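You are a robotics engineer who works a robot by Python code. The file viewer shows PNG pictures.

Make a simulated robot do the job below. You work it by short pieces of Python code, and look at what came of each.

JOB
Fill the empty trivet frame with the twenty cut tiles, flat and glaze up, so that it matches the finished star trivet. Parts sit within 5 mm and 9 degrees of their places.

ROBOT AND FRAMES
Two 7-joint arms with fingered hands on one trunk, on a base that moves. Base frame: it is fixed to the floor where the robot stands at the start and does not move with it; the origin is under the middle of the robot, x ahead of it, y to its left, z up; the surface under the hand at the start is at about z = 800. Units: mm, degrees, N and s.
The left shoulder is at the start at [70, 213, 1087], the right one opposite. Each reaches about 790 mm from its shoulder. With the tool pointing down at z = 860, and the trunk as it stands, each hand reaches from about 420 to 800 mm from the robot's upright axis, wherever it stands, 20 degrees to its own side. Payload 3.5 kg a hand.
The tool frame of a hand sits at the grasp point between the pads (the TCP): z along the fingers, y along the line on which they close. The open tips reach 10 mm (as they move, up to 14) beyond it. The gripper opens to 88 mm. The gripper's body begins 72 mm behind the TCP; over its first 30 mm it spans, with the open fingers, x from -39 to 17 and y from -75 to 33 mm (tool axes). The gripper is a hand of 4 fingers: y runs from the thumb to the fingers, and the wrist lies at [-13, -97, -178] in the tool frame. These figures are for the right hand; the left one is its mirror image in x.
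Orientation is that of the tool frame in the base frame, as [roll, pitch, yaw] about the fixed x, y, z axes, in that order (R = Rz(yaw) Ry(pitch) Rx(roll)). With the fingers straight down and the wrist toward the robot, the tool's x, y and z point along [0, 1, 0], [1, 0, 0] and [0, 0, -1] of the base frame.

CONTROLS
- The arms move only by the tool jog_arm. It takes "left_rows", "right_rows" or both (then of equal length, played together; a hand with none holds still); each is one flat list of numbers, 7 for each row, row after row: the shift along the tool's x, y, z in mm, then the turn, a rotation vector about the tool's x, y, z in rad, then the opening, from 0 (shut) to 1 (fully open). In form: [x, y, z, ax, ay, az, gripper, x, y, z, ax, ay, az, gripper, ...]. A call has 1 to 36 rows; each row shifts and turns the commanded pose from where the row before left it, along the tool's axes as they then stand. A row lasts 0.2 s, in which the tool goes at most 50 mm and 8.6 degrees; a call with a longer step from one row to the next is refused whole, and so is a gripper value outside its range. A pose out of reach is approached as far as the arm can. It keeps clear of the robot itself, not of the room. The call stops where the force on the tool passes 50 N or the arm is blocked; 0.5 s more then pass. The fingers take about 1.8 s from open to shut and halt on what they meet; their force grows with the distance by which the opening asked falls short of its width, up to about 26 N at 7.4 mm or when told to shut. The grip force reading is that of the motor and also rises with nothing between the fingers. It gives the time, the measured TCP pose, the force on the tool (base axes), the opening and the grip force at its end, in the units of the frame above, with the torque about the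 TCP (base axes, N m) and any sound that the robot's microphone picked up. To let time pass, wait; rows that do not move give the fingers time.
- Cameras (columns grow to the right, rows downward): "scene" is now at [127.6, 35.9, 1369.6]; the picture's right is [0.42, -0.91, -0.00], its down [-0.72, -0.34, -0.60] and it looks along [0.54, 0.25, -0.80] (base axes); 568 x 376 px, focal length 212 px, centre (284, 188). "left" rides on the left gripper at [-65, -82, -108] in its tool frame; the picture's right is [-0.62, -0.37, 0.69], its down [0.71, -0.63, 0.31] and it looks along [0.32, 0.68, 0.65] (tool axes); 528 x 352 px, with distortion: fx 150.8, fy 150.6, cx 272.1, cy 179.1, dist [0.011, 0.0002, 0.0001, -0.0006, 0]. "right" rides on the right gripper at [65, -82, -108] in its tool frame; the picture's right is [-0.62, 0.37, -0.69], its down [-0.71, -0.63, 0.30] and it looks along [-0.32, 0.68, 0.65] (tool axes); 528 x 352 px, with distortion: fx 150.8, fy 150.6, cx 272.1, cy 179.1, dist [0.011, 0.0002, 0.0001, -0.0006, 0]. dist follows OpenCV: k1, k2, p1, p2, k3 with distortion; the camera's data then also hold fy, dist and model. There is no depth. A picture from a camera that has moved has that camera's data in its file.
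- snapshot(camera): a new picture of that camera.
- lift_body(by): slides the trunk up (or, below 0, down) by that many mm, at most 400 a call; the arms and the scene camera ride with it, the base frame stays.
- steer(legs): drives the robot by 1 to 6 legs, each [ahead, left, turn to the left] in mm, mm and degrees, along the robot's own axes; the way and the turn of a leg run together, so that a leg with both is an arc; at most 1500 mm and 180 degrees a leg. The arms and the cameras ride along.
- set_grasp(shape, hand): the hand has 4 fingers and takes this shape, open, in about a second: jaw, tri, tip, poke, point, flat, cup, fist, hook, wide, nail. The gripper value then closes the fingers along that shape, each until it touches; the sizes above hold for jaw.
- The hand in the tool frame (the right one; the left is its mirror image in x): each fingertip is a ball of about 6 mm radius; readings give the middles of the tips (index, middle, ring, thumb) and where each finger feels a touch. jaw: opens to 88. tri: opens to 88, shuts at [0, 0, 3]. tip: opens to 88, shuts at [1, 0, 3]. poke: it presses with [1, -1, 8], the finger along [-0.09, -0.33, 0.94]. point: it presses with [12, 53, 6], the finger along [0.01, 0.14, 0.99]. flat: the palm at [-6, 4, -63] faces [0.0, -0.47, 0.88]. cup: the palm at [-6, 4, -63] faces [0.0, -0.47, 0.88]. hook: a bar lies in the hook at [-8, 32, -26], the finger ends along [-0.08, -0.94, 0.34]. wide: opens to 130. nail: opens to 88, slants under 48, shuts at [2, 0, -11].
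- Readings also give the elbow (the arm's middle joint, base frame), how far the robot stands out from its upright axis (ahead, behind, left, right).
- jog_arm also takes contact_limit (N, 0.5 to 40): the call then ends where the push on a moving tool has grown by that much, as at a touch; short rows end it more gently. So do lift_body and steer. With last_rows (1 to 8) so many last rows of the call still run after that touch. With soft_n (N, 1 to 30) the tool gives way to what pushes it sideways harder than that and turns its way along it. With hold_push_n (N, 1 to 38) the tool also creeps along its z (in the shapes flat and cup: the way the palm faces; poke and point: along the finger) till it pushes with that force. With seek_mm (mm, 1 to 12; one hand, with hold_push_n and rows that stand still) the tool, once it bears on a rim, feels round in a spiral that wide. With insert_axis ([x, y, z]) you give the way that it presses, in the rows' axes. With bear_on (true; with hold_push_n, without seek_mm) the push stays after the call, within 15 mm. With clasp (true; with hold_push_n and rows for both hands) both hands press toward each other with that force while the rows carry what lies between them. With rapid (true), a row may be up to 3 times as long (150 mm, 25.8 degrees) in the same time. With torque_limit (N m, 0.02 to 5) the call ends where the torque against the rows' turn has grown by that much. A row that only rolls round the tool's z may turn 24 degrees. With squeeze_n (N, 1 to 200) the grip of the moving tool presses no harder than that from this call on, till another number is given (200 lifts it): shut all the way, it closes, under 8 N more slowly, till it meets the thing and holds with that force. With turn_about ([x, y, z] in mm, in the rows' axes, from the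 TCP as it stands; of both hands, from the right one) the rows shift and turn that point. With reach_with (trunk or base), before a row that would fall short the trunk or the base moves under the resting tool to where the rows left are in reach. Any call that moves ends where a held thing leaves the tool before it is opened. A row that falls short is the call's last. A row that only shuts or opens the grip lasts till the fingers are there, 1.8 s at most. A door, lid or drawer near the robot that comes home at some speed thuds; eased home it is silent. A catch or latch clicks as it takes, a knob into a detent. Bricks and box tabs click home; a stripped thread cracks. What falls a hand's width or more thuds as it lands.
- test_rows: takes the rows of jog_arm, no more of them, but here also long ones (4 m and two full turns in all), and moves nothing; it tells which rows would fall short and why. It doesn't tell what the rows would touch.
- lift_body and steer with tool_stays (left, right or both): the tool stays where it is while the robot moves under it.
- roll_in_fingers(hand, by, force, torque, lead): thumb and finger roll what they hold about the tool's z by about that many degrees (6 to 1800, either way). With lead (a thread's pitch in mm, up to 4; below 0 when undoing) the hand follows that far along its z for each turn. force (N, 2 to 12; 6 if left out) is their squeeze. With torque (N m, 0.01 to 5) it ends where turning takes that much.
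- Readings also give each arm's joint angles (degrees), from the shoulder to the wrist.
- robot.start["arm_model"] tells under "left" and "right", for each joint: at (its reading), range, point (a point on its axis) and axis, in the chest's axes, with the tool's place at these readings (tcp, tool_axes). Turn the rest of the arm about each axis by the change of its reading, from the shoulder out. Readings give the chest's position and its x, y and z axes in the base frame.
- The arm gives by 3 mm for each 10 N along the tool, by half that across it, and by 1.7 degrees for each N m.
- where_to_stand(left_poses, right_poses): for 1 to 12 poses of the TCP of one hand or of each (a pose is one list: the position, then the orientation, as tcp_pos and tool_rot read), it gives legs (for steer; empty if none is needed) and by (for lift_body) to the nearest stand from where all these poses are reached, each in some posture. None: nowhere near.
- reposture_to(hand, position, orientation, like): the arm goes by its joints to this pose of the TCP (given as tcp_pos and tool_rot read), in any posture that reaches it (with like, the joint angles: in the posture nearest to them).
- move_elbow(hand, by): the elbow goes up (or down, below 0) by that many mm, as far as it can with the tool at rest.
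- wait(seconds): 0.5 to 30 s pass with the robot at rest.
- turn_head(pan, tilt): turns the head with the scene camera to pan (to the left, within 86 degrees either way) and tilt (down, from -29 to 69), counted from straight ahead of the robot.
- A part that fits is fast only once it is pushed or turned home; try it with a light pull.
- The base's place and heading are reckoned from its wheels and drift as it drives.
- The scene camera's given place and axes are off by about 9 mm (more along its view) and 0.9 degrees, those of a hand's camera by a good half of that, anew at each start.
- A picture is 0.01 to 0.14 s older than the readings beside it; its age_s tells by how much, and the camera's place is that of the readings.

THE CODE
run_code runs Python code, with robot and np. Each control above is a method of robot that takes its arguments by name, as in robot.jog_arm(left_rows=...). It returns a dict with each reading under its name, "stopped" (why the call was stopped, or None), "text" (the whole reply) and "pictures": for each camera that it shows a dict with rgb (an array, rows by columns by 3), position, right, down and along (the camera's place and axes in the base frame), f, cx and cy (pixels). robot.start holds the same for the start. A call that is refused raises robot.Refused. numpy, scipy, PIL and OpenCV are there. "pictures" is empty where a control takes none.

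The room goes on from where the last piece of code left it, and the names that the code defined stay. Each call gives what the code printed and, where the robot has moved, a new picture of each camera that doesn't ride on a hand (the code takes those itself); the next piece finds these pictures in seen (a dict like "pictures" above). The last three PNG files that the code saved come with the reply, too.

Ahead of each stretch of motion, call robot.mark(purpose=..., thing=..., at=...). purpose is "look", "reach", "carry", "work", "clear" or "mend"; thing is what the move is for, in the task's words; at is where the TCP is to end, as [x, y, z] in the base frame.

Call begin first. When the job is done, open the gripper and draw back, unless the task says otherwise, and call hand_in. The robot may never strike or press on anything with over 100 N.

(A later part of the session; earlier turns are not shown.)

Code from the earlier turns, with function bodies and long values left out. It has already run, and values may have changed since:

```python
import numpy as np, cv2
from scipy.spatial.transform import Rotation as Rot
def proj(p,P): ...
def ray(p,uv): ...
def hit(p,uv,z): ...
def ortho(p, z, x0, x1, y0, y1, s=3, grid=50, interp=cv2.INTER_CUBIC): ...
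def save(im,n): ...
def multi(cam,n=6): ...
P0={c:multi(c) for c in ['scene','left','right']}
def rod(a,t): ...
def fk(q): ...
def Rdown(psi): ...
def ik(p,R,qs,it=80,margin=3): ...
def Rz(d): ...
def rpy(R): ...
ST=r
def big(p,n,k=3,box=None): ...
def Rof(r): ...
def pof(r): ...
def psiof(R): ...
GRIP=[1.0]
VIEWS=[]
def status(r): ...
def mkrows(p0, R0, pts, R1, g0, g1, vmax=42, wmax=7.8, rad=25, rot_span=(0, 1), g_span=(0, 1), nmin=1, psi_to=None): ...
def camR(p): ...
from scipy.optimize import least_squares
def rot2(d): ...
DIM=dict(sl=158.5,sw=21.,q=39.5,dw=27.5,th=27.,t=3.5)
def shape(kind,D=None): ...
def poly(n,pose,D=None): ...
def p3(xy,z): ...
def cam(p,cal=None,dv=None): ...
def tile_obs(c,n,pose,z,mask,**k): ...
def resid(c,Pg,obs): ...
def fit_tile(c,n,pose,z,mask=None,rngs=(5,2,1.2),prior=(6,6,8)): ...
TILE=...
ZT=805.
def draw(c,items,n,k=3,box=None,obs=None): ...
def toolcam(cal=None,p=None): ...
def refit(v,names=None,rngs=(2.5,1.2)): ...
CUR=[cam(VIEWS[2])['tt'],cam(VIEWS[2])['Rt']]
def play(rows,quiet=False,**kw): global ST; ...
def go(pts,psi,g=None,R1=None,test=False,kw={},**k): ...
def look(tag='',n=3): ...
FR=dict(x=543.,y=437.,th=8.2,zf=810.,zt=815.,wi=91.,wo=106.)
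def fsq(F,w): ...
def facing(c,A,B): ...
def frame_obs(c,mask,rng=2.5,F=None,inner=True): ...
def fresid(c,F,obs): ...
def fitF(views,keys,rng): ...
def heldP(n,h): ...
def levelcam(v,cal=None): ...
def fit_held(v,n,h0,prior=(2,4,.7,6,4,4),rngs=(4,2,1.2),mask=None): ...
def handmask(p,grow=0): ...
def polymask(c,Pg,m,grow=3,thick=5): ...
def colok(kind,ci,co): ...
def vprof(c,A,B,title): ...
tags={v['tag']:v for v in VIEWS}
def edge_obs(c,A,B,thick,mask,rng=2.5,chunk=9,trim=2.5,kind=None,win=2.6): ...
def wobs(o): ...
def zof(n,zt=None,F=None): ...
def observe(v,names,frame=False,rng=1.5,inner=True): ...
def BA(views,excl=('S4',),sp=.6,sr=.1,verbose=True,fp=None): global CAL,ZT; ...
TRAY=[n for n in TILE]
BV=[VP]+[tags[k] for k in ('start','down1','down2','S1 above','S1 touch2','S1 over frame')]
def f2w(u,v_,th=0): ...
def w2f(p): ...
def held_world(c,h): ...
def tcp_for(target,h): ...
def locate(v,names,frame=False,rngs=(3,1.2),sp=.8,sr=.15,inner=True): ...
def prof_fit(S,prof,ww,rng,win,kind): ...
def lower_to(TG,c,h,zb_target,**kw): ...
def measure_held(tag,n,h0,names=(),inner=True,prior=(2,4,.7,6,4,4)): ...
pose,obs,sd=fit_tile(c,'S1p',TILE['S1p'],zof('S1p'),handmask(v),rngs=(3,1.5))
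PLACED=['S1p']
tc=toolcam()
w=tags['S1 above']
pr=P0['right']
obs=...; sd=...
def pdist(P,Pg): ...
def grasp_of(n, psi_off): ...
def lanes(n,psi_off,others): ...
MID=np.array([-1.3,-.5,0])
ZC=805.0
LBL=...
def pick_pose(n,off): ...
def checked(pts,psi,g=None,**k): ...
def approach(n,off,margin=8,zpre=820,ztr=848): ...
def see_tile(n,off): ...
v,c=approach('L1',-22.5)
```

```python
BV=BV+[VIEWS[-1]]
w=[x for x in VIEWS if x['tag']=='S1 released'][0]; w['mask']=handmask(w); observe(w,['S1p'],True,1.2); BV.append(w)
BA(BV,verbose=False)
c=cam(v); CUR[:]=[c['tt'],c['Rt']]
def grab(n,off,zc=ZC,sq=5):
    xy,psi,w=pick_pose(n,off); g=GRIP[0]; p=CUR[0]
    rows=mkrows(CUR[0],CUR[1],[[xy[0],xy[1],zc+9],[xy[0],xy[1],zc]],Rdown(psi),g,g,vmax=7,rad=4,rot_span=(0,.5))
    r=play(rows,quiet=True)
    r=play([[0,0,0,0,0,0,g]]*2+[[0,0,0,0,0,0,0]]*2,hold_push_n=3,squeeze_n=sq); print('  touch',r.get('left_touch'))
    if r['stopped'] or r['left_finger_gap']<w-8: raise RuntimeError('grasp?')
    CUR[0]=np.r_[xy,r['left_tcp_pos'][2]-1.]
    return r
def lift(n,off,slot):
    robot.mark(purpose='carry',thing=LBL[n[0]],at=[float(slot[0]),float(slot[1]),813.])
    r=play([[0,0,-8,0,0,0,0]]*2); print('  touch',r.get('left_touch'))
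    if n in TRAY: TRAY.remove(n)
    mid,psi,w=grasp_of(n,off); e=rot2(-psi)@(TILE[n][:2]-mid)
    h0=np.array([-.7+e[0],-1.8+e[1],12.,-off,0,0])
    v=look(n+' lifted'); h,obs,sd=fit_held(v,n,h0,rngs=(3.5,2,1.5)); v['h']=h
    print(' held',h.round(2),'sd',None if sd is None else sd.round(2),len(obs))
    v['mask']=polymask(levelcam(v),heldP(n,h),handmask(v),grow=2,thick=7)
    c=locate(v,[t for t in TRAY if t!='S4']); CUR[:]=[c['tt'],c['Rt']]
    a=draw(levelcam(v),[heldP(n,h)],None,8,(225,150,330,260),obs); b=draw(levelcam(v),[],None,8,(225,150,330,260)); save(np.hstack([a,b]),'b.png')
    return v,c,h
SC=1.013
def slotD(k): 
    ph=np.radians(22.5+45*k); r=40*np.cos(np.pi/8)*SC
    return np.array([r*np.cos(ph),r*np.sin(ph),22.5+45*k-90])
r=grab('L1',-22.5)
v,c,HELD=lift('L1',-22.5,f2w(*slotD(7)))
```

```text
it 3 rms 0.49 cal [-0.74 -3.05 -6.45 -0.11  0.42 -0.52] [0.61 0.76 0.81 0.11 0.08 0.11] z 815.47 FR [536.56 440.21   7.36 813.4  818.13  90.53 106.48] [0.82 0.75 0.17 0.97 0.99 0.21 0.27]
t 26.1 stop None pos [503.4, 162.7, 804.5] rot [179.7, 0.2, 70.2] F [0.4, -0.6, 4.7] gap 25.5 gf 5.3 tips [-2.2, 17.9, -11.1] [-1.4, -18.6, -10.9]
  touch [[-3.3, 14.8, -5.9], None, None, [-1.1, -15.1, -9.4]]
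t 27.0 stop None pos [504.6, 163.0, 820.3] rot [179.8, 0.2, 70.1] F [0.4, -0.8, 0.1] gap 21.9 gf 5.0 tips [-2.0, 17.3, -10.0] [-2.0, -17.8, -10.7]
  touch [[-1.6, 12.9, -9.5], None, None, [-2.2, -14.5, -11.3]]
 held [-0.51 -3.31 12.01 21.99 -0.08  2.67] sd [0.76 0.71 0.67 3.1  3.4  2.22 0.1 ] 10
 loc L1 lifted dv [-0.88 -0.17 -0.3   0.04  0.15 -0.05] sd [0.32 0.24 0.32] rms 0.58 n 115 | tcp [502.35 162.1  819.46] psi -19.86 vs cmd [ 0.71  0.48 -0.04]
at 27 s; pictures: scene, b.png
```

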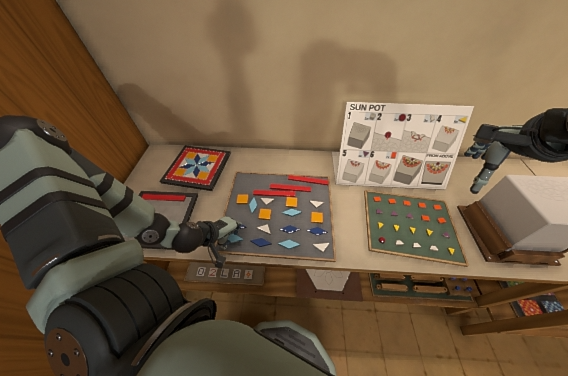

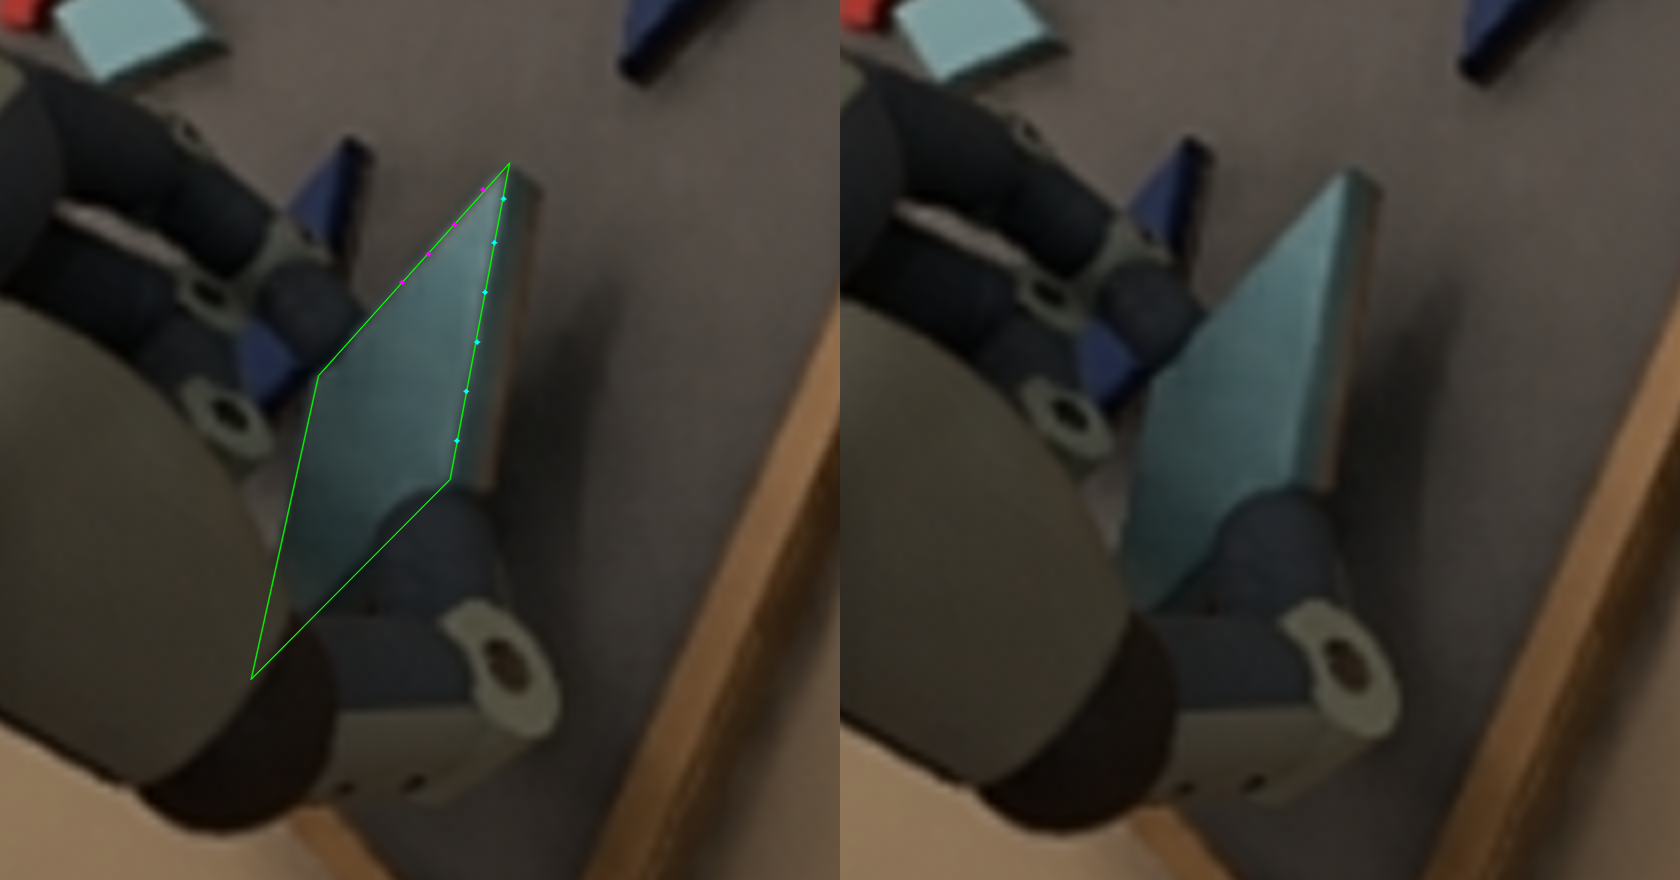

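```python
def colok(kind,ci,co):
    r,g,b=ci; s=ci.sum()+1e-6; so=co.sum()+1e-6
    if kind=='I': return s>1.35*so+15 and abs(r-g)<.35*r and r>=b and abs(co[0]-co[1])<.3*co[0]+8
    if kind=='O': return so>1.3*s+15 and abs(r-g)<.3*r+8 and co[1]>.6*co[0]
    if kind=='S': return r>1.15*g and (r-g)>(co[0]-co[1])+15 and g<1.5*b+12
    if kind=='Q': return r>1.1*b and g>b+8 and (g-b)>(co[1]-co[2])+12
    if kind=='L': return g>=r-6 and g>b*.85 and ((g>co[1]+15 and g>50) or (g-r)>(co[1]-co[0])+12)
    if kind=='B': return b>r+3 and (b-r)>(co[2]-co[0])+8 and b>g+2
    if kind=='T': return g>co[1]+15 and r>b and b>.5*r
    return True
def handmask(p,grow=0):
    m=np.zeros(p['rgb'].shape[:2],np.uint8)
    if 'tips' not in p: return m
    pg=np.array([(0,183),(45,180),(62,187),(80,187),(118,195),(128,189),(178,167),(205,154),(219,152),(234,156),(248,163),(250,185),(256,194),(258,204),(255,211),(260,225),(266,235),(266,247),(260,253),(250,255),(241,251),(211,232),(208,251),(196,271),(170,291),(166,313),(142,352),(0,352)],np.int32)
    cv2.fillPoly(m,[pg],1)
    pc=toolcam(None,p)
    it=proj(pc,p['tips'][0]); th=proj(pc,p['tips'][3]); I=lambda a:tuple(int(round(x)) for x in a)
    cv2.line(m,(243,170),I(it),1,13)
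    if p['gap']>75: cv2.line(m,(265,238),I(th),1,32)
    else:
        j=th+np.array([7,16]); cv2.line(m,I(j),I(th),1,15); cv2.line(m,(258,238),I(j),1,19)
    if grow: m=cv2.dilate(m,np.ones((2*grow+1,2*grow+1),np.uint8))
    return m
HP=(2,4,.5,6,1.2,1.5)
def fit_held(v,n,h0,prior=HP,rngs=(3,1.5,1.2),mask=None,start=None):
    c=levelcam(v); m=handmask(v) if mask is None else mask; h0=np.array(h0,float); h=h0.copy() if start is None else np.array(start,float)
    for rg in rngs:
        Pg=heldP(n,h); obs=[]
        for i in range(len(Pg)):
            for o in edge_obs(c,Pg[i],Pg[(i+1)%len(Pg)],DIM['t'],m,rng=rg,kind=n[0],chunk=5,trim=2.5): o.update(e=i); obs.append(o)
        if len(obs)<3: return h,obs,None
        w=np.array([wobs(o) for o in obs])
        s=least_squares(lambda x:np.r_[resid(c,heldP(n,x),obs)*w,(x-h0)/prior],h,loss='soft_l1',f_scale=1.5); h=s.x
    return h,obs,np.r_[np.sqrt(np.diag(np.linalg.inv(s.jac.T@s.jac))),np.std(resid(c,heldP(n,h),obs))]
H0=np.array([-.7,-1.8,12,22.5,0,.7])
HELD,obs,sd=fit_held(v,'L',H0); print(HELD.round(2),sd.round(2),len(obs))
def show_held(v,n,h,obs,extra=(),name='b.png',box=(225,140,340,265)):
    a=draw(levelcam(v),[heldP(n,h)],None,7,box,obs)
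    b=draw(cam(v),list(extra),None,7,box); save(np.hstack([a,b]),name)
def hp(h): return np.r_[h[:2],H0[2],h[3],0,.7]
def measure_held(tag,n,h0,names=None,inner=True,TG=None):
    v=look(tag); h,obs,sd=fit_held(v,n,hp(h0),start=h0,rngs=(2.5,1.5))
    v['mask']=polymask(levelcam(v),heldP(n,h),handmask(v),grow=1,thick=7); v['hobs']=obs; v['h']=h
    c=locate_frame(v); pw,zb,Rw=held_world(c,h)
    print(' held',h.round(2),'sd',None if sd is None else sd.round(2),len(obs),'in frame',w2f(pw).round(2),'bottom over floor',round(zb-FR['zf'],2),'' if TG is None else ('off target',dpose(pw,TG).round(2)))
    show_held(v,n,h,obs); CUR[:]=[c['tt'],c['Rt']]
    return v,c,h
def dpose(a,b):
    d=w2f(a)-w2f(b); d[2]=(d[2]+90)%180-90; return d
def locate_frame(v): return locate(v,PLACED,True)
def carry(n,TG,h,psi_near,zb=11,ztr=848):
    TG=TG.copy(); per=360 if n[0]=='T' else (90 if n[0]=='Q' else 180)
    TG[2]+=per*np.round((psi_near-(TG[2]-h[3]))/per)
    xy,psi=tcp_for(TG,h); z=FR['zf']+zb-(h[2]-DIM['t']); p=CUR[0]
    checked([[p[0],p[1],ztr],[xy[0],xy[1],ztr],[xy[0],xy[1],z]],psi,vmax=42,rot_span=(.04,.92))
    return TG
TG=carry('L1',f2w(*slotD(7)),HELD,52,zb=8)
v,c,HELD=measure_held('L1 pre','L',HELD,TG=TG); big(v,'a.png')
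```

```text
[-0.61 -2.9  12.03 21.98 -0.03  1.  ] [0.55 0.37 0.48 1.29 1.1  0.88 0.26] 15
t 30.1 stop None pos [572.3, 433.2, 816.4] rot [179.9, 0.0, 142.6] F [0.2, -0.2, -0.2] gap 21.7 gf 3.7 tips [-2.0, 17.3, -10.0] [-2.0, -17.8, -10.7]
  rows 13 q [135.7, 48.4, -33.1, 110.4, 11.6, 28.5, 12.9] elbow [445.2, 323.5, 1280.6]
 loc L1 pre dv [ 0.19  0.21  1.09 -0.09  0.04  0.09] sd [0.14 0.08 0.15] rms 0.65 n 60 | tcp [571.83 433.12 817.48] psi 52.62 vs cmd [1.05 0.32 1.1 ]
 held [-0.91 -3.26 12.05 21.74  0.31  0.92] sd [0.57 0.38 0.48 1.35 1.12 0.9  0.13] 15 in frame [ 35.67 -14.59  66.99] bottom over floor 9.13 ('off target', array([ 1.08, -0.26, -0.51]))
at 30 s; pictures: scene, b.png, a.png
```

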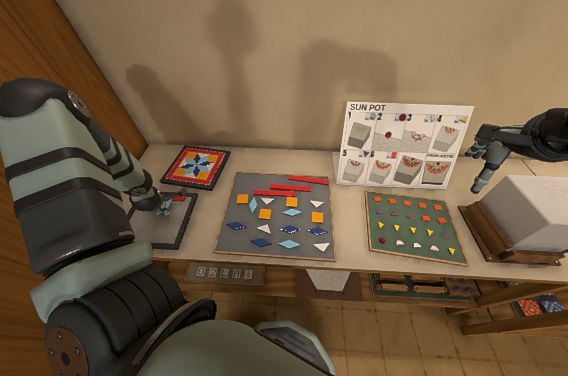

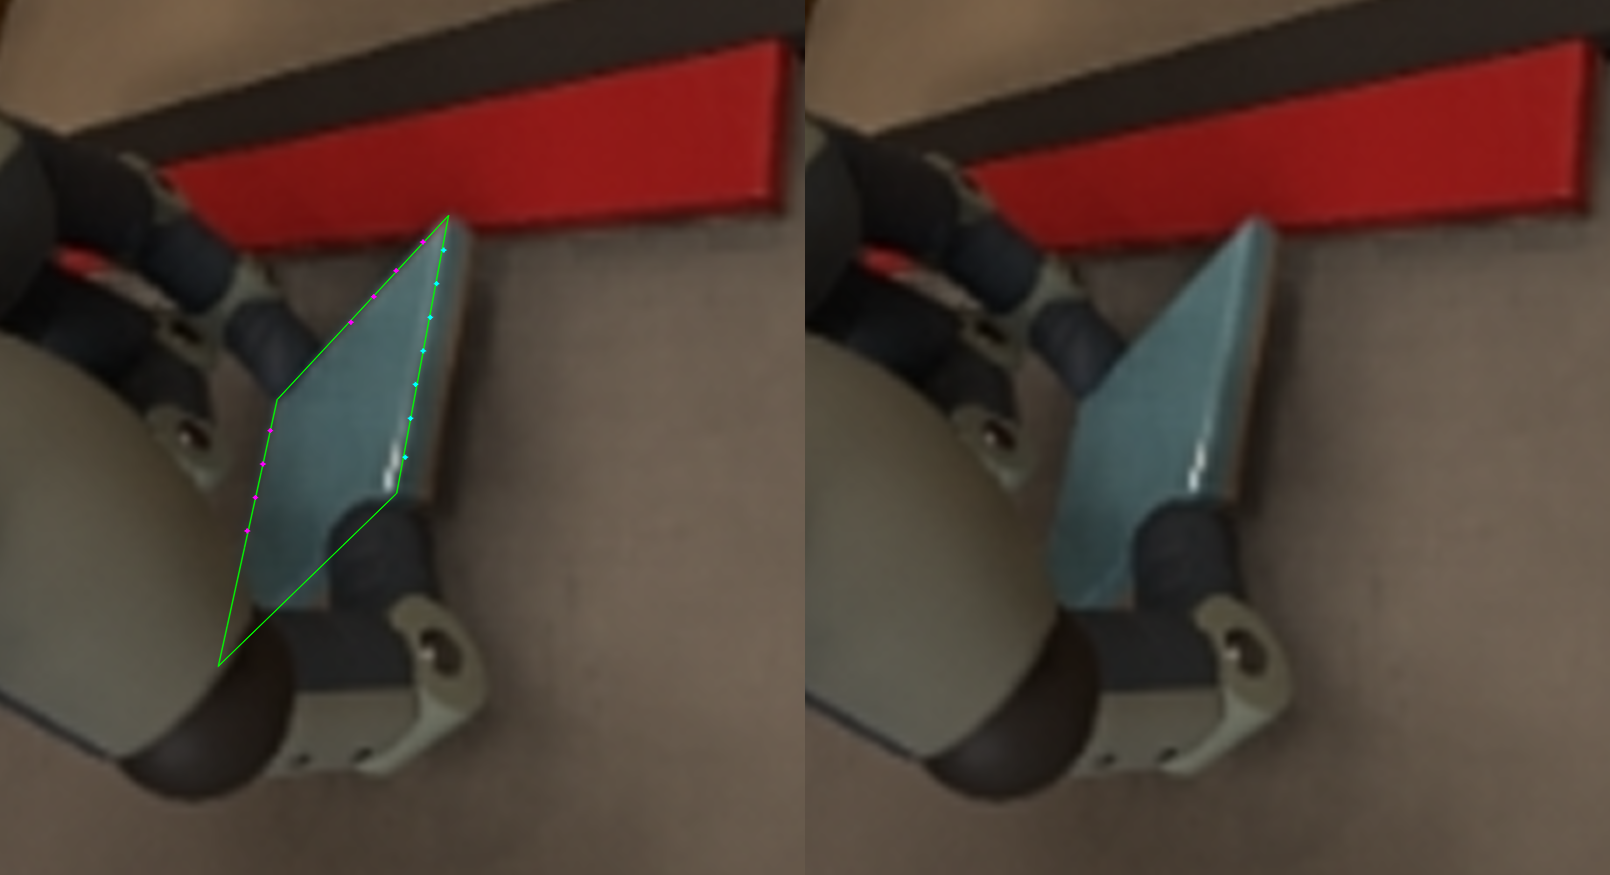

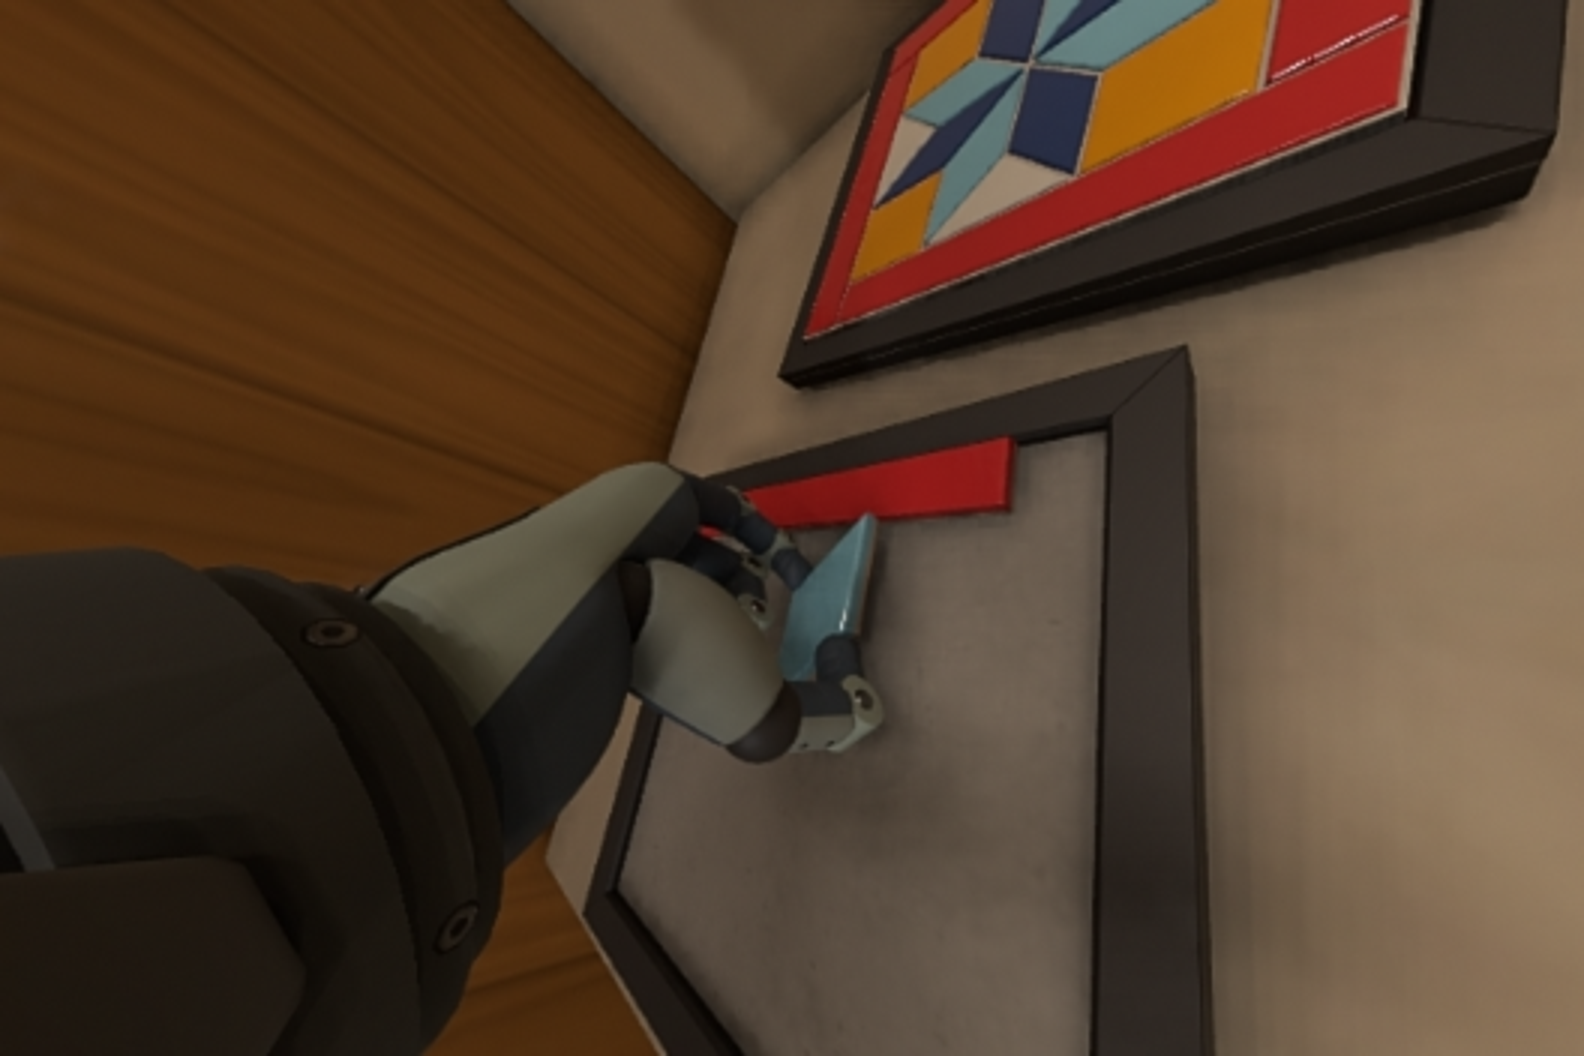

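```python
def zk_(F,k): return F['zt']-1.5 if k=='zc' else F[k]
def frame_obs(c,mask,rng=2.5,F=None,inner=True):
    F=F or FR; out=[]
    I=fsq(F,F['wi']); O=fsq(F,F['wo'])
    mi=mask
    for n in PLACED: mi=polymask(c,p3(poly(n,TILE[n]),zof(n)),mi,grow=2,thick=7)
    for i in range(4):
        A,B=I[i],I[(i+1)%4]; zk='zc' if facing(c,A,B) else 'zf'
        if inner is True or (inner and i in inner):
          for o in edge_obs(c,p3(A,zk_(F,zk)),p3(B,zk_(F,zk)),0,mi,rng=rng,kind='I',chunk=14,win=2.): o.update(e=i,wk='wi',zk=zk); out.append(o)
        A,B=O[i],O[(i+1)%4]
        if not facing(c,A,B):
            for o in edge_obs(c,p3(A,F['zt']),p3(B,F['zt']),0,mask,rng=rng,kind='O',chunk=14): o.update(e=i,wk='wo',zk='zt'); out.append(o)
    return out
def fresid(c,F,obs):
    sq={k:fsq(F,F[k]) for k in ('wi','wo')}
    P=np.array([np.r_[sq[o['wk']][o['e']]*(1-o['t'])+sq[o['wk']][(o['e']+1)%4]*o['t'],zk_(F,o['zk'])] for o in obs])
    return np.sum((proj(c,P)-np.array([o['uv'] for o in obs]))*np.array([o['n'] for o in obs]),1)
observe(v,PLACED,True,1.5); BV.append(v)
BA(BV,verbose=True)
c=cam(v); rr=fresid(c,FR,v['fobs'])
for key in sorted({(o['e'],o['wk'],o['zk']) for o in v['fobs']}):
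    x=[a for a,o in zip(rr,v['fobs']) if (o['e'],o['wk'],o['zk'])==key]; print(key,np.round(x,2))
print('S1p',w2f(TILE['S1p']).round(2))
HELD,obs,sd=fit_held(v,'L',hp(HELD),start=HELD); print(HELD.round(2)); pw,zb,Rw=held_world(c,HELD); print(w2f(pw).round(2),zb-FR['zf'])
```

```text
it 2 rms 0.49 cal [-0.81 -3.24 -6.64 -0.09  0.44 -0.51] [0.52 0.56 0.68 0.11 0.07 0.1 ] z 815.64 FR [536.42 440.33   7.29 813.1  817.76  90.66 106.66] [0.54 0.64 0.16 0.81 0.82 0.2  0.26]
  first [-1.23 -2.22 -0.01  0.01 -0.06 -0.15]
  start [-0.16  0.07  0.43 -0.03  0.    0.01]
  down1 [ 0.09 -0.1  -0.55  0.04 -0.04 -0.04]
  down2 [ 0.29 -0.35  0.35 -0.    0.01  0.01]
  S1 above [ 0.23 -0.4  -0.03  0.01  0.08  0.03]
  S1 touch2 [ 0.24  1.46 -0.09 -0.06 -0.03  0.1 ]
  S1 over frame [-0.41  0.59 -0.2   0.02 -0.   -0.05]
  L1 above [-0.87 -0.03 -0.1   0.05  0.01 -0.09]
  S1 released [ 0.29 -0.53 -0.3  -0.04 -0.03 -0.02]
  L1 pre [ 0.09 -0.02  0.78 -0.01  0.02  0.06]
(0, 'wi', 'zf') [0.07 0.16]
(0, 'wo', 'zt') [ 0.07 -0.04 -0.05 -0.06 -0.07 -0.08  0.01 -0.   -0.01 -0.02 -0.03]
(1, 'wi', 'zf') [-0.03 -0.02 -0.01  0.  ]
(1, 'wo', 'zt') [-0.07 -0.06 -0.05]
(2, 'wi', 'zf') [ 0.03 -0.05 -0.13 -0.1 ]
(2, 'wo', 'zt') [0.29 0.21 0.03]
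(3, 'wi', 'zc') [-0.01 -0.08  0.04  0.06 -0.12 -0.09  0.13 -0.05  0.07 -0.11 -0.08 -0.06  0.06  0.08]
S1p [80.14 10.34  0.01]
[-0.87 -3.36 12.06 21.61  0.24  0.8 ]
[ 35.78 -14.93  66.91] 9.127586504788383
at 30 s; pictures: none, as the robot has not moved
```

```python
SC=1.010
def retarget(slot,TG):
    T=f2w(*slot); per=90; T[2]+=per*np.round((TG[2]-T[2])/per); return T
TG=retarget(slotD(7),TG)
r=lower_to(TG,c,HELD,.5)
v,c,HELD=measure_held('L1 low','L',HELD,TG=TG); print(ST.get('left_touch'))
```

```text
t 31.3 stop None pos [570.1, 434.0, 808.4] rot [180.0, 0.0, 143.5] F [0.6, -0.3, 0.3] gap 21.7 gf 5.4 tips [-2.0, 17.3, -10.0] [-2.0, -17.8, -10.7]
 loc L1 low dv [ 0.22  0.16  1.85 -0.01  0.07 -0.22] sd [0.13 0.08 0.14] rms 0.55 n 61 | tcp [569.56 433.23 809.05] psi 53.3 vs cmd [-0.77 -0.11  0.51]
 held [-0.68 -3.23 12.05 21.84  0.14  1.01] sd [0.57 0.38 0.48 1.34 1.1  0.9  0.13] 15 in frame [ 33.76 -14.1   67.85] bottom over floor 1.0 ('off target', array([-0.72,  0.18,  0.35]))
[[-2.1, 13.9, -9.6], None, None, [-1.9, -14.4, -10.7]]
at 31 s; pictures: scene, b.png
```

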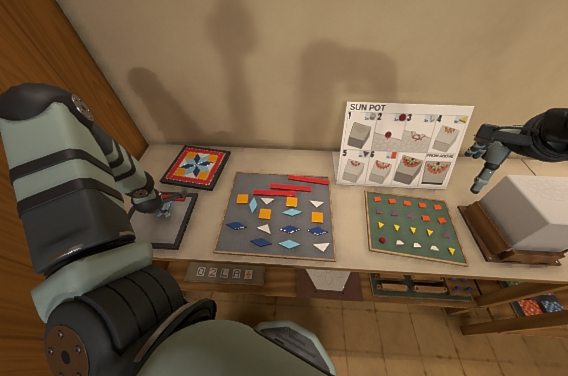

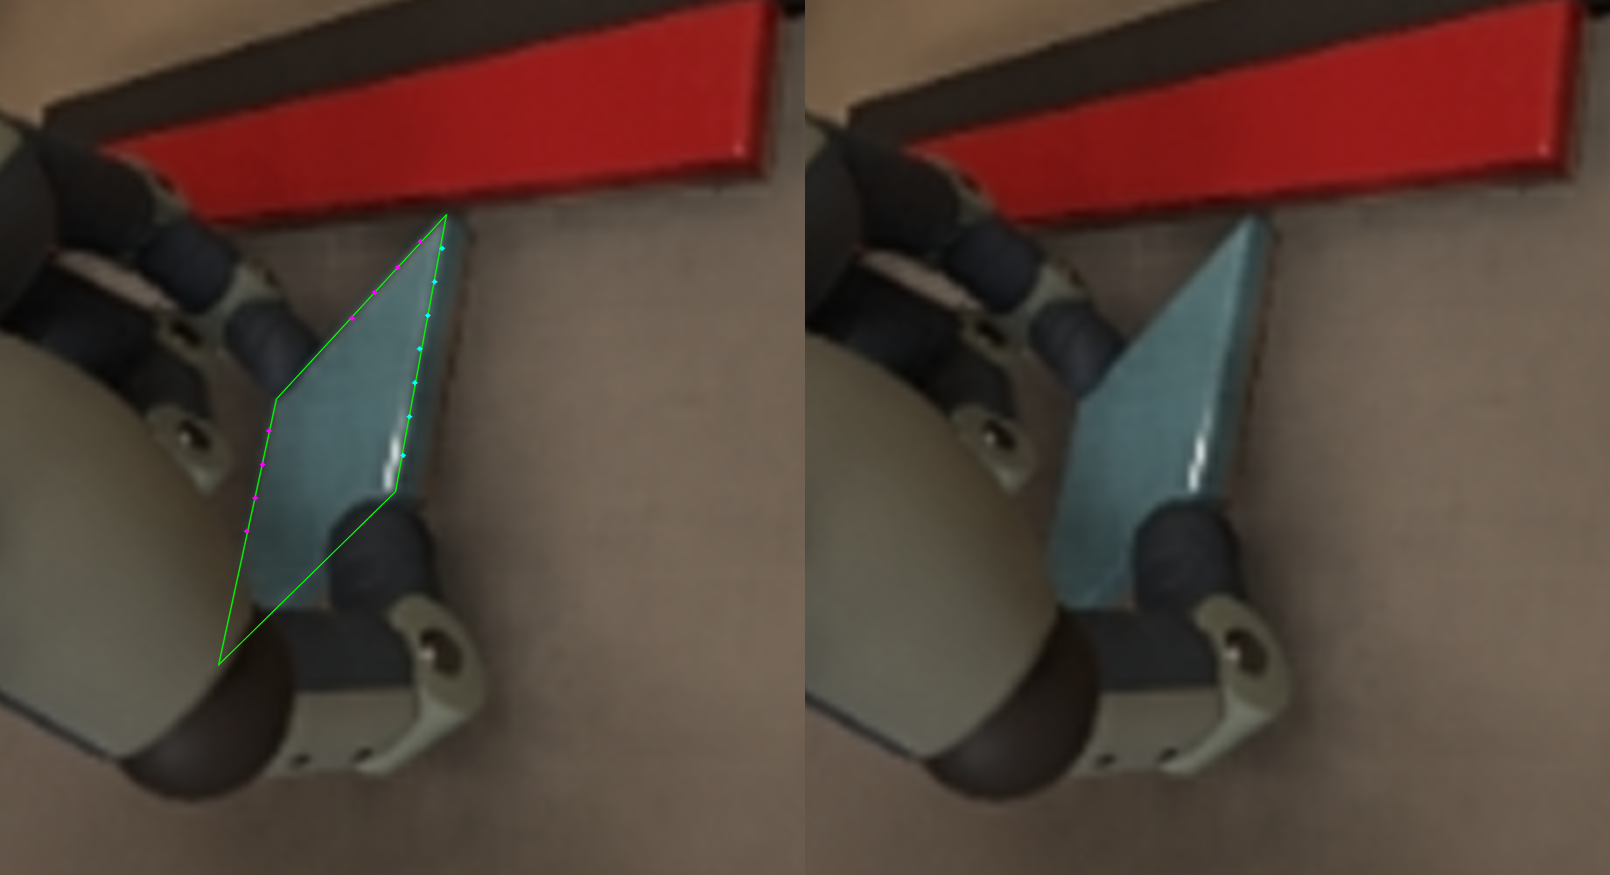

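```python
r=lower_to(TG,c,HELD,.2)
v,c,HELD=measure_held('L1 low2','L',HELD,TG=TG)
def release(n,TG,c,h,extra=6.5):
    w={'S':DIM['sw'],'Q':DIM['q'],'L':DIM['dw'],'B':DIM['dw'],'T':DIM['th']}[n[0]]
    pw,zb,Rw=held_world(c,h); CUR[:]=[c['tt'],c['Rt']]
    robot.mark(purpose='clear',thing=LBL[n[0]],at=[float(c['tt'][0]),float(c['tt'][1]),848.])
    r=play([[0,0,0,0,0,0,(w+extra)/88]]*2)
    return check_placed(n,pw,TG)
def check_placed(n,pw,TG):
    v=look(n+' released'); m=n+'p'
    if m in PLACED: PLACED.remove(m)
    v['mask']=polymask(cam(v),p3(poly(n,pw),zof(m)),handmask(v),grow=2,thick=7)
    c=locate_frame(v); CUR[:]=[c['tt'],c['Rt']]
    pose,obs,sd=fit_tile(c,m,pw,zof(m),handmask(v),rngs=(2.5,1.5),prior=(1.5,1.5,3)); TILE[m]=pose; PLACED.append(m)
    print(' placed',m,w2f(pose).round(2),'off target',dpose(pose,TG).round(2),'vs held',dpose(pose,pw).round(2),'sd',None if sd is None else sd.round(2),len(obs))
    box=(225,140,340,265) if n[0]!='S' else (215,110,360,280)
    a=draw(c,[p3(poly(m,pose),zof(m))],None,7,box,obs); b=draw(c,[],None,7,box); save(np.hstack([a,b]),'c.png')
    v['fits'][m]=(None,obs)
    return v,c
e=dpose(held_world(c,HELD)[0],TG)
if np.hypot(*e[:2])<.6: v,c=release('L1',TG,c,HELD)
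```

```text
t 31.8 stop None pos [570.5, 434.7, 807.7] rot [180.0, 0.1, 143.2] F [-0.7, -0.3, 2.7] gap 21.8 gf 5.1 tips [-2.0, 17.3, -10.0] [-2.0, -17.8, -10.7]
 loc L1 low2 dv [-0.01 -0.65 -0.09  0.02 -0.02 -0.02] sd [0.13 0.08 0.14] rms 0.5 n 61 | tcp [570.85 433.12 808.79] psi 53.08 vs cmd [ 0.53 -0.04  0.54]
 held [-0.68 -3.19 12.07 22.34  0.23  0.56] sd [0.58 0.4  0.48 1.39 1.11 0.93 0.12] 15 in frame [ 35.   -14.3   68.13] bottom over floor 0.76 ('off target', array([ 0.51, -0.02,  0.63]))
t 33.5 stop None pos [571.7, 434.8, 805.7] rot [-179.9, 0.0, 143.2] F [0.1, 0.2, 0.4] gap 32.0 gf 0.1 tips [-1.6, 18.5, -12.0] [-0.8, -22.3, -12.3]
 loc L1 released dv [ 1.02 -1.03  0.31  0.01  0.01 -0.06] sd [0.13 0.08 0.13] rms 0.51 n 61 | tcp [570.59 433.4  807.57] psi 53.06 vs cmd [-0.26  0.29 -1.23]
 placed L1p [ 35.06 -13.91  67.95] off target [0.57 0.37 0.45] vs held [ 0.06  0.39 -0.18] sd [0.31 0.16 0.56 0.14] 9
at 34 s; pictures: scene, b.png, c.png
```

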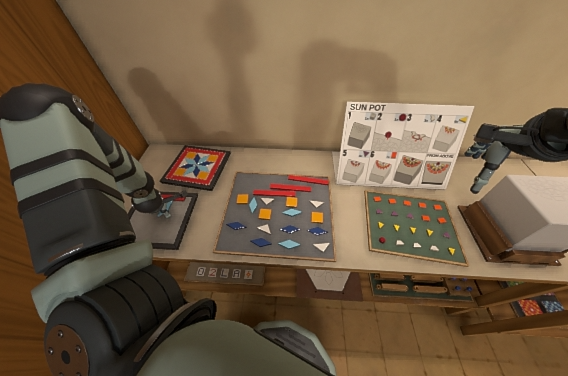

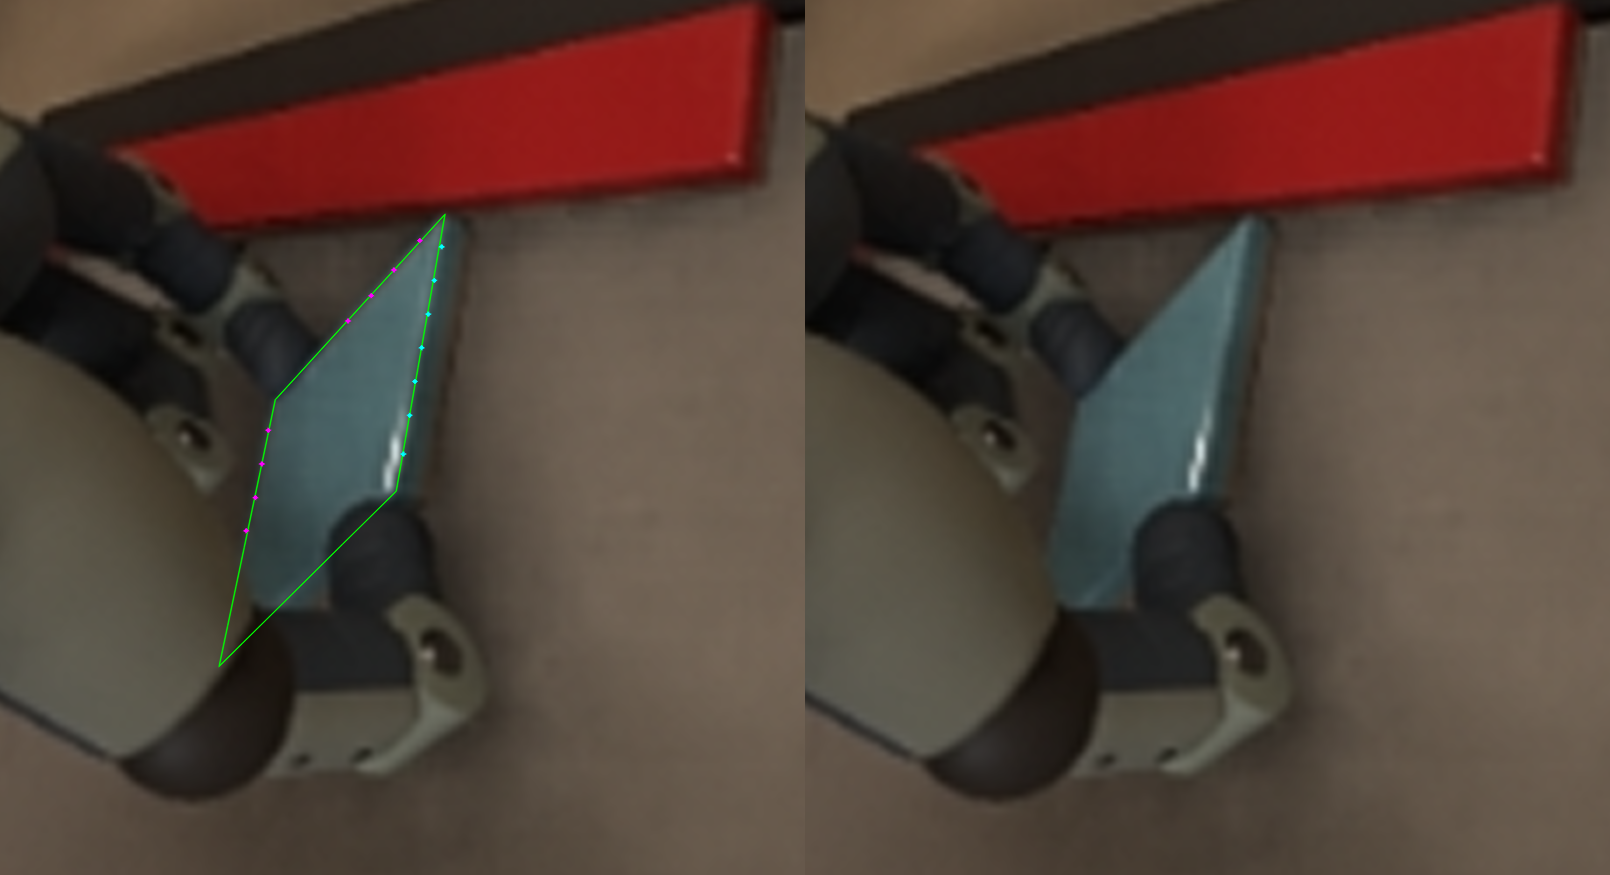

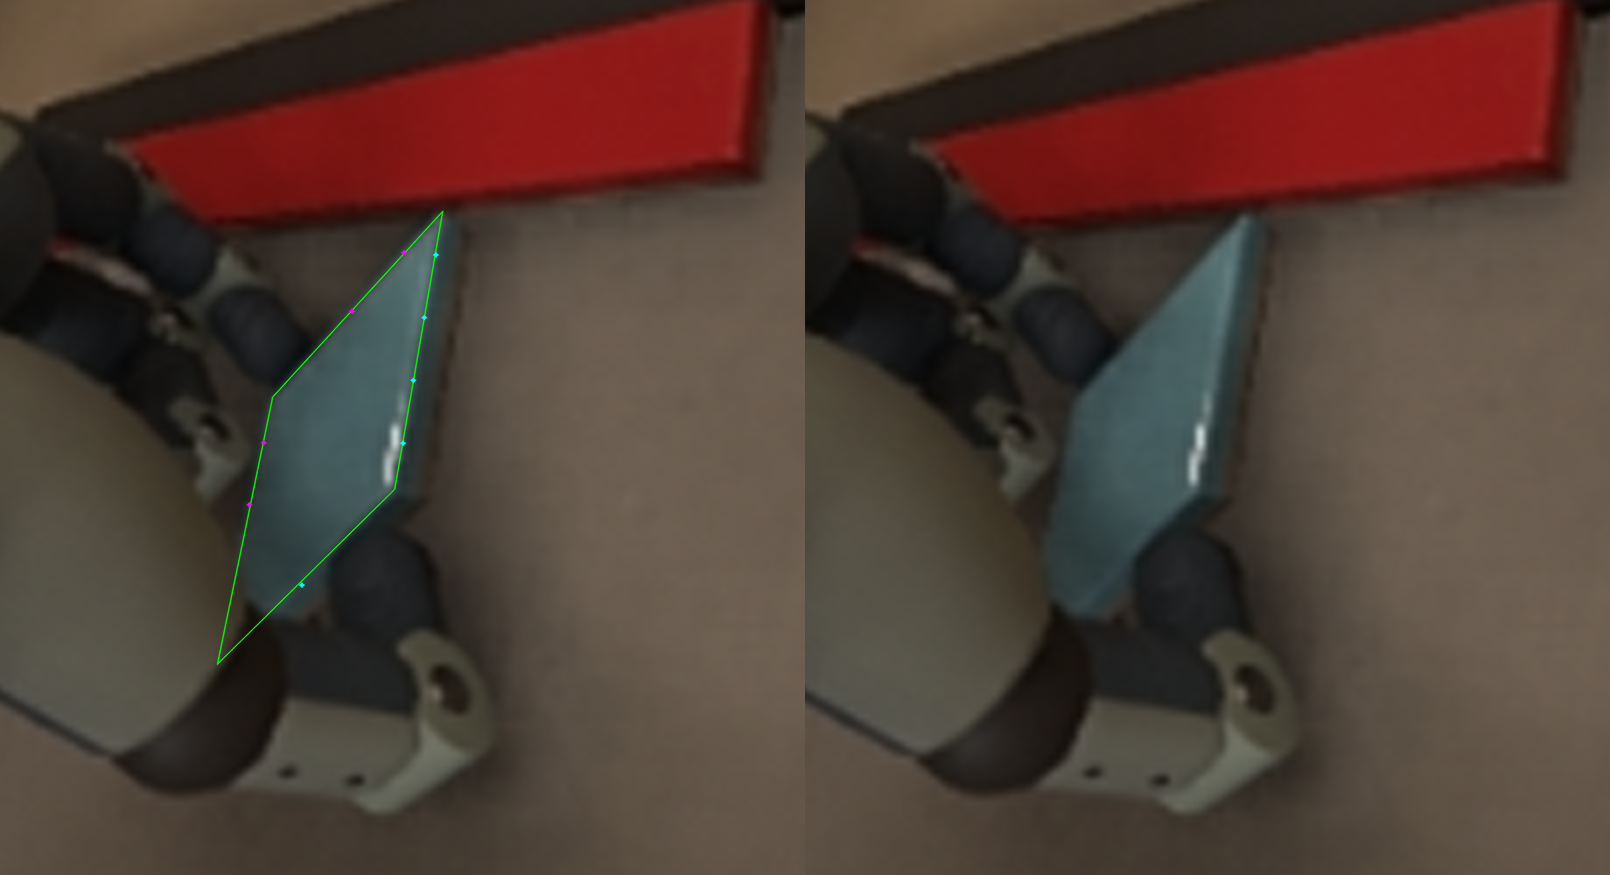

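```python
BV.append(v)
WID={'S':DIM['sw'],'Q':DIM['q'],'L':DIM['dw'],'B':DIM['dw'],'T':DIM['th']}
def min_height(n,TG,h,lat=1.0):
    # lowest height of the tile's bottom over the floor at which both fingers stay clear, also while opening
    xy,psi=tcp_for(TG,h); tips=np.array(ST['left_fingertips']); need=1.0; who=''
    for nm,t,kn,r1 in (('index',tips[0],np.array([13,10.]),7),('thumb',tips[3],np.array([-18.5,6.5]),8.5)):
        z0=(5.3 if nm=='index' else 6.0)
        for op in (0,2,4):
            for s in np.linspace(0,1,6):
                P=xy+rot2(psi)@[t[1]+np.sign(kn[0])*op+s*kn[0],t[0]]; z=z0+s*kn[1]; r=6+s*(r1-6)
                obst=[(max(0,pdist(P,poly(o,TILE[o]))-lat),7.,o) for o in PLACED if o!=n+'p']
                obst.append((max(0,-pdist(P,fsq(FR,FR['wi']+.5))-lat),5.,'rim'))
                for d,ht,o in obst:
                    if d<r:
                        q=ht+np.sqrt(r*r-d*d)-z+.3
                        if q>need: need=q; who=nm+' '+o
    return round(need,1),who
def set_cur(v,c,gain):
    p,R=v['cmd']; dp=c['tt']-p; dr=Rot.from_matrix(c['Rt']@R.T).as_rotvec()
    if np.linalg.norm(dp)>2.5: gain=1-(1-gain)*2.5/np.linalg.norm(dp)
    CUR[:]=[p+gain*dp,Rot.from_rotvec(dr*gain).as_matrix()@R]
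def lower_to(TG,v,c,h,zb_target,gain=.7,**kw):
    set_cur(v,c,gain)
    pw,zb,Rw=held_world(c,h); dpsi=(TG[2]-pw[2]+45)%90-45
    off=pw[:2]-c['tt'][:2]; xy=TG[:2]-rot2(dpsi)@off; z=c['tt'][2]+FR['zf']+zb_target-zb
    return go([xy[0],xy[1],z],psiof(c['Rt'])+dpsi,vmax=4,kw=kw)
def fetch(n,off,slot,psi_f,mx=-1.3,margin=8):
    global MID,TG,HELD,v,c,ZB
    MID=np.array([mx,-.5,0])
    v,c=approach(n,off,margin); BV.append(v); set_cur(v,c,.8)
    grab(n,off)
    v,c,HELD=lift(n,off,f2w(*slot))
    if len(v.get('hobs',[1]*9))<5: raise RuntimeError('held fit')
    T=f2w(*slot); per=360 if n[0]=='T' else (90 if n[0]=='Q' else 180); T[2]+=per*np.round((psi_f+FR['th']-(T[2]-HELD[3]))/per)
    ZB=min_height(n,T,HELD); print(' release height',ZB,'psi',T[2]-HELD[3]); ZB=ZB[0]
    TG=carry(n,T,HELD,psi_f+FR['th'],zb=max(ZB+3.5,10))
    v,c,HELD=measure_held(n+' pre',n,HELD,TG=TG)
def lift(n,off,slot):
    global H0
    robot.mark(purpose='carry',thing=LBL[n[0]],at=[float(slot[0]),float(slot[1]),813.])
    r=play([[0,0,-8,0,0,0,0]]*2); print('  touch',r.get('left_touch'))
    if r['stopped'] or r['left_finger_gap']<WID[n[0]]-9: raise RuntimeError('lost?')
    if n in TRAY: TRAY.remove(n)
    mid,psi,w=grasp_of(n,off); e=rot2(-psi)@(TILE[n][:2]-mid)
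    h0=np.array([-.7+e[0],MID[0]-1+e[1],12.,-off,0,.7]); H0=h0
    v=look(n+' lifted'); h,obs,sd=fit_held(v,n,h0,rngs=(3.5,2,1.5)); v['h']=h; v['hobs']=obs
    print(' held',h.round(2),'sd',None if sd is None else sd.round(2),len(obs))
    v['mask']=polymask(levelcam(v),heldP(n,h),handmask(v),grow=2,thick=7)
    c=locate(v,[t for t in TRAY if t!='S4']); set_cur(v,c,.8)
    show_held(v,n,h,obs,name='a.png')
    return v,c,h
fetch('B2',-22.5,slotD(6),0,mx=.3)
```

```text
13 left hand would fall short: row 10 (row 10: joint 4 at its end (1 is at the shoulder); short by 26.0 mm and 5.0 degrees; another posture of the arm reaches the last pose; with reach_with the robot looks for a place from which the rows are in reach)
left fingertips at the last pose, as now bent (base frame): [[528.0, 64.0, 829.0], [510.0, 80.0, 860.0], [512.0, 94.0, 867.0], [490.0, 79.0, 829.0]]
Traceback (most recent call last):
  File "code37", line 53, in <module>
    fetch('B2',-22.5,slotD(6),0,mx=.3)
    ~~~~~^^^^^^^^^^^^^^^^^^^^^^^^^^^^^
  File "code37", line 31, in fetch
    v,c=approach(n,off,margin); BV.append(v); set_cur(v,c,.8)
        ~~~~~~~~^^^^^^^^^^^^^^
  File "code31", line 19, in approach
    checked([[p[0],p[1],ztr],[xy[0],xy[1],ztr],[xy[0],xy[1],zpre]],psi,g=(w+margin)/88,rot_span=(.06,.92),g_span=(.08,.6),vmax=46)
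    ~~~~~~~^^^^^^^^^^^^^^^^^^^^^^^^^^^^^^^^^^^^^^^^^^^^^^^^^^^^^^^^^^^^^^^^^^^^^^^^^^^^^^^^^^^^^^^^^^^^^^^^^^^^^^^^^^^^^^^^^^^^^^^
  File "code31", line 12, in checked
    print(len(rows),t); raise RuntimeError('not in reach')
                        ^^^^^^^^^^^^^^^^^^^^^^^^^^^^^^^^^^
RuntimeError: not in reach
at 34 s; pictures: scene
```

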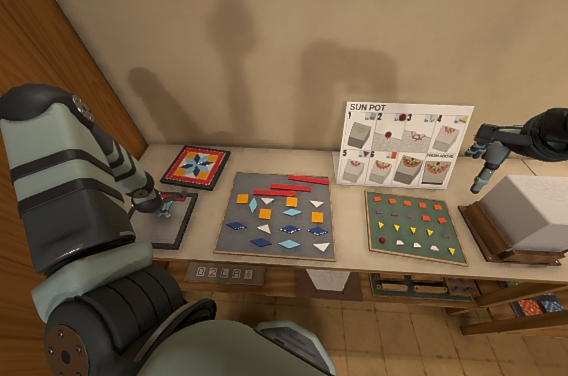

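```python
def travel(xy,z,psi,g=None,zs=(845,838,832),**k):
    g=GRIP[0] if g is None else g; p=CUR[0]; last=''
    for ztr in zs:
        for bow in (0,35,70):
            mid=(p[:2]+xy)/2; d=mid-[240,137]; d/=np.linalg.norm(d)
            pts=[[p[0],p[1],ztr]]+([list(mid+bow*d)+[ztr]] if bow else [])+[[xy[0],xy[1],max(z+4,ztr-(0 if ztr>840 else 3))],[xy[0],xy[1],z]]
            rows=mkrows(CUR[0],CUR[1],pts,Rdown(psi),GRIP[0],g,**k)
            t=robot.test_rows(left_rows=[float(x) for x in rows[:36].ravel()])['text']
            if t.startswith('every row is in reach'):
                r=play(rows); print('  rows',len(rows),'ztr',ztr,'bow',bow,'q',r['left_joint angles'],'elbow',r['left_elbow'])
                if r['stopped']: raise RuntimeError(r['stopped'])
                return r
            last=t
    print(last); raise RuntimeError('not in reach')
def approach(n,off,margin=8,zpre=820):
    xy,psi,w=pick_pose(n,off)
    robot.mark(purpose='reach',thing=LBL[n[0]],at=[float(xy[0]),float(xy[1]),ZC])
    travel(xy,zpre,psi,g=(w+margin)/88,rot_span=(.06,.92),g_span=(.08,.6),vmax=46)
    return see_tile(n,off)
def carry(n,TG,h,psi_near,zb=11):
    TG=TG.copy(); per=360 if n[0]=='T' else (90 if n[0]=='Q' else 180)
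    TG[2]+=per*np.round((psi_near-(TG[2]-h[3]))/per)
    xy,psi=tcp_for(TG,h); z=FR['zf']+zb-(h[2]-DIM['t'])
    travel(xy,z,psi,vmax=42,rot_span=(.04,.92))
    return TG
fetch('B2',-22.5,slotD(6),0,mx=.3)
```

```text
t 36.6 stop None pos [511.8, 71.3, 817.4] rot [179.6, -0.3, 69.5] F [-0.1, -0.6, 0.2] gap 35.0 gf 0.1 tips [-1.4, 22.8, -11.8] [-1.1, -23.7, -11.0]
  rows 13 ztr 845 bow 35 q [117.1, 31.5, 0.9, 141.9, -13.0, 58.5, -46.7] elbow [511.7, 220.6, 1255.0]
 loc B2 above dv [-0.37  0.16  1.4  -0.02  0.4   0.1 ] sd [0.27 0.22 0.25] rms 0.91 n 102 | tcp [509.09  70.05 819.72] psi -20.41 vs cmd [-1.2  -0.47 -0.28]
 tile B2 [509.85  70.92   1.82] moved [-0.08 -0.06 -0.04] sd [0.15 0.3  0.46 0.09] 10
t 39.6 stop None pos [512.0, 71.3, 806.0] rot [179.9, -0.3, 69.1] F [-0.8, 0.6, 2.2] gap 23.1 gf 4.5 tips [-2.3, 17.4, -11.3] [-2.2, -19.2, -11.6]
  touch [[-1.3, 12.4, -9.0], None, None, [-1.1, -14.1, -9.1]]
t 40.5 stop None pos [511.6, 71.6, 820.4] rot [179.9, -0.3, 69.1] F [0.2, -0.6, 0.6] gap 23.0 gf 5.2 tips [-2.3, 17.4, -11.3] [-2.0, -18.8, -11.8]
  touch [[-1.1, 12.9, -9.3], None, None, [-1.4, -14.2, -8.1]]
 held [-2.86 -1.33 11.72 21.67 -0.89  2.5 ] sd [0.65 0.41 0.53 1.59 1.3  1.17 0.29] 15
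 loc B2 lifted dv [-1.09 -0.7   0.42  0.04  0.04  0.06] sd [0.34 0.25 0.32] rms 0.76 n 84 | tcp [511.07  70.57 821.13] psi -20.89 vs cmd [0.85 0.11 0.13]
 release height (1.0, '') psi 8.121966361116694
t 43.8 stop None pos [556.5, 411.9, 816.8] rot [179.8, 0.2, 98.1] F [0.1, -0.5, -0.4] gap 22.4 gf 5.3 tips [-2.3, 17.4, -11.3] [-2.0, -18.8, -11.8]
  rows 11 ztr 845 bow 35 q [149.3, 58.6, -55.7, 108.7, -29.3, 16.4, -51.5] elbow [391.4, 371.8, 1273.7]
 loc B2 pre dv [ 0.61 -2.54  0.99 -0.04  0.    0.04] sd [0.43 0.07 0.19] rms 0.51 n 63 | tcp [555.62 410.41 816.84] psi 8.12 vs cmd [-2.2   0.51 -1.55]
 held [-3.33 -1.46 11.96 22.3  -0.08  1.4 ] sd [0.61 0.55 0.48 1.5  1.16 1.15 0.22] 12 in frame [ 11.76 -33.68  23.12] bottom over floor 8.68 ('off target', array([-2.52,  0.81,  0.62]))
at 44 s; pictures: scene, a.png, b.png
```

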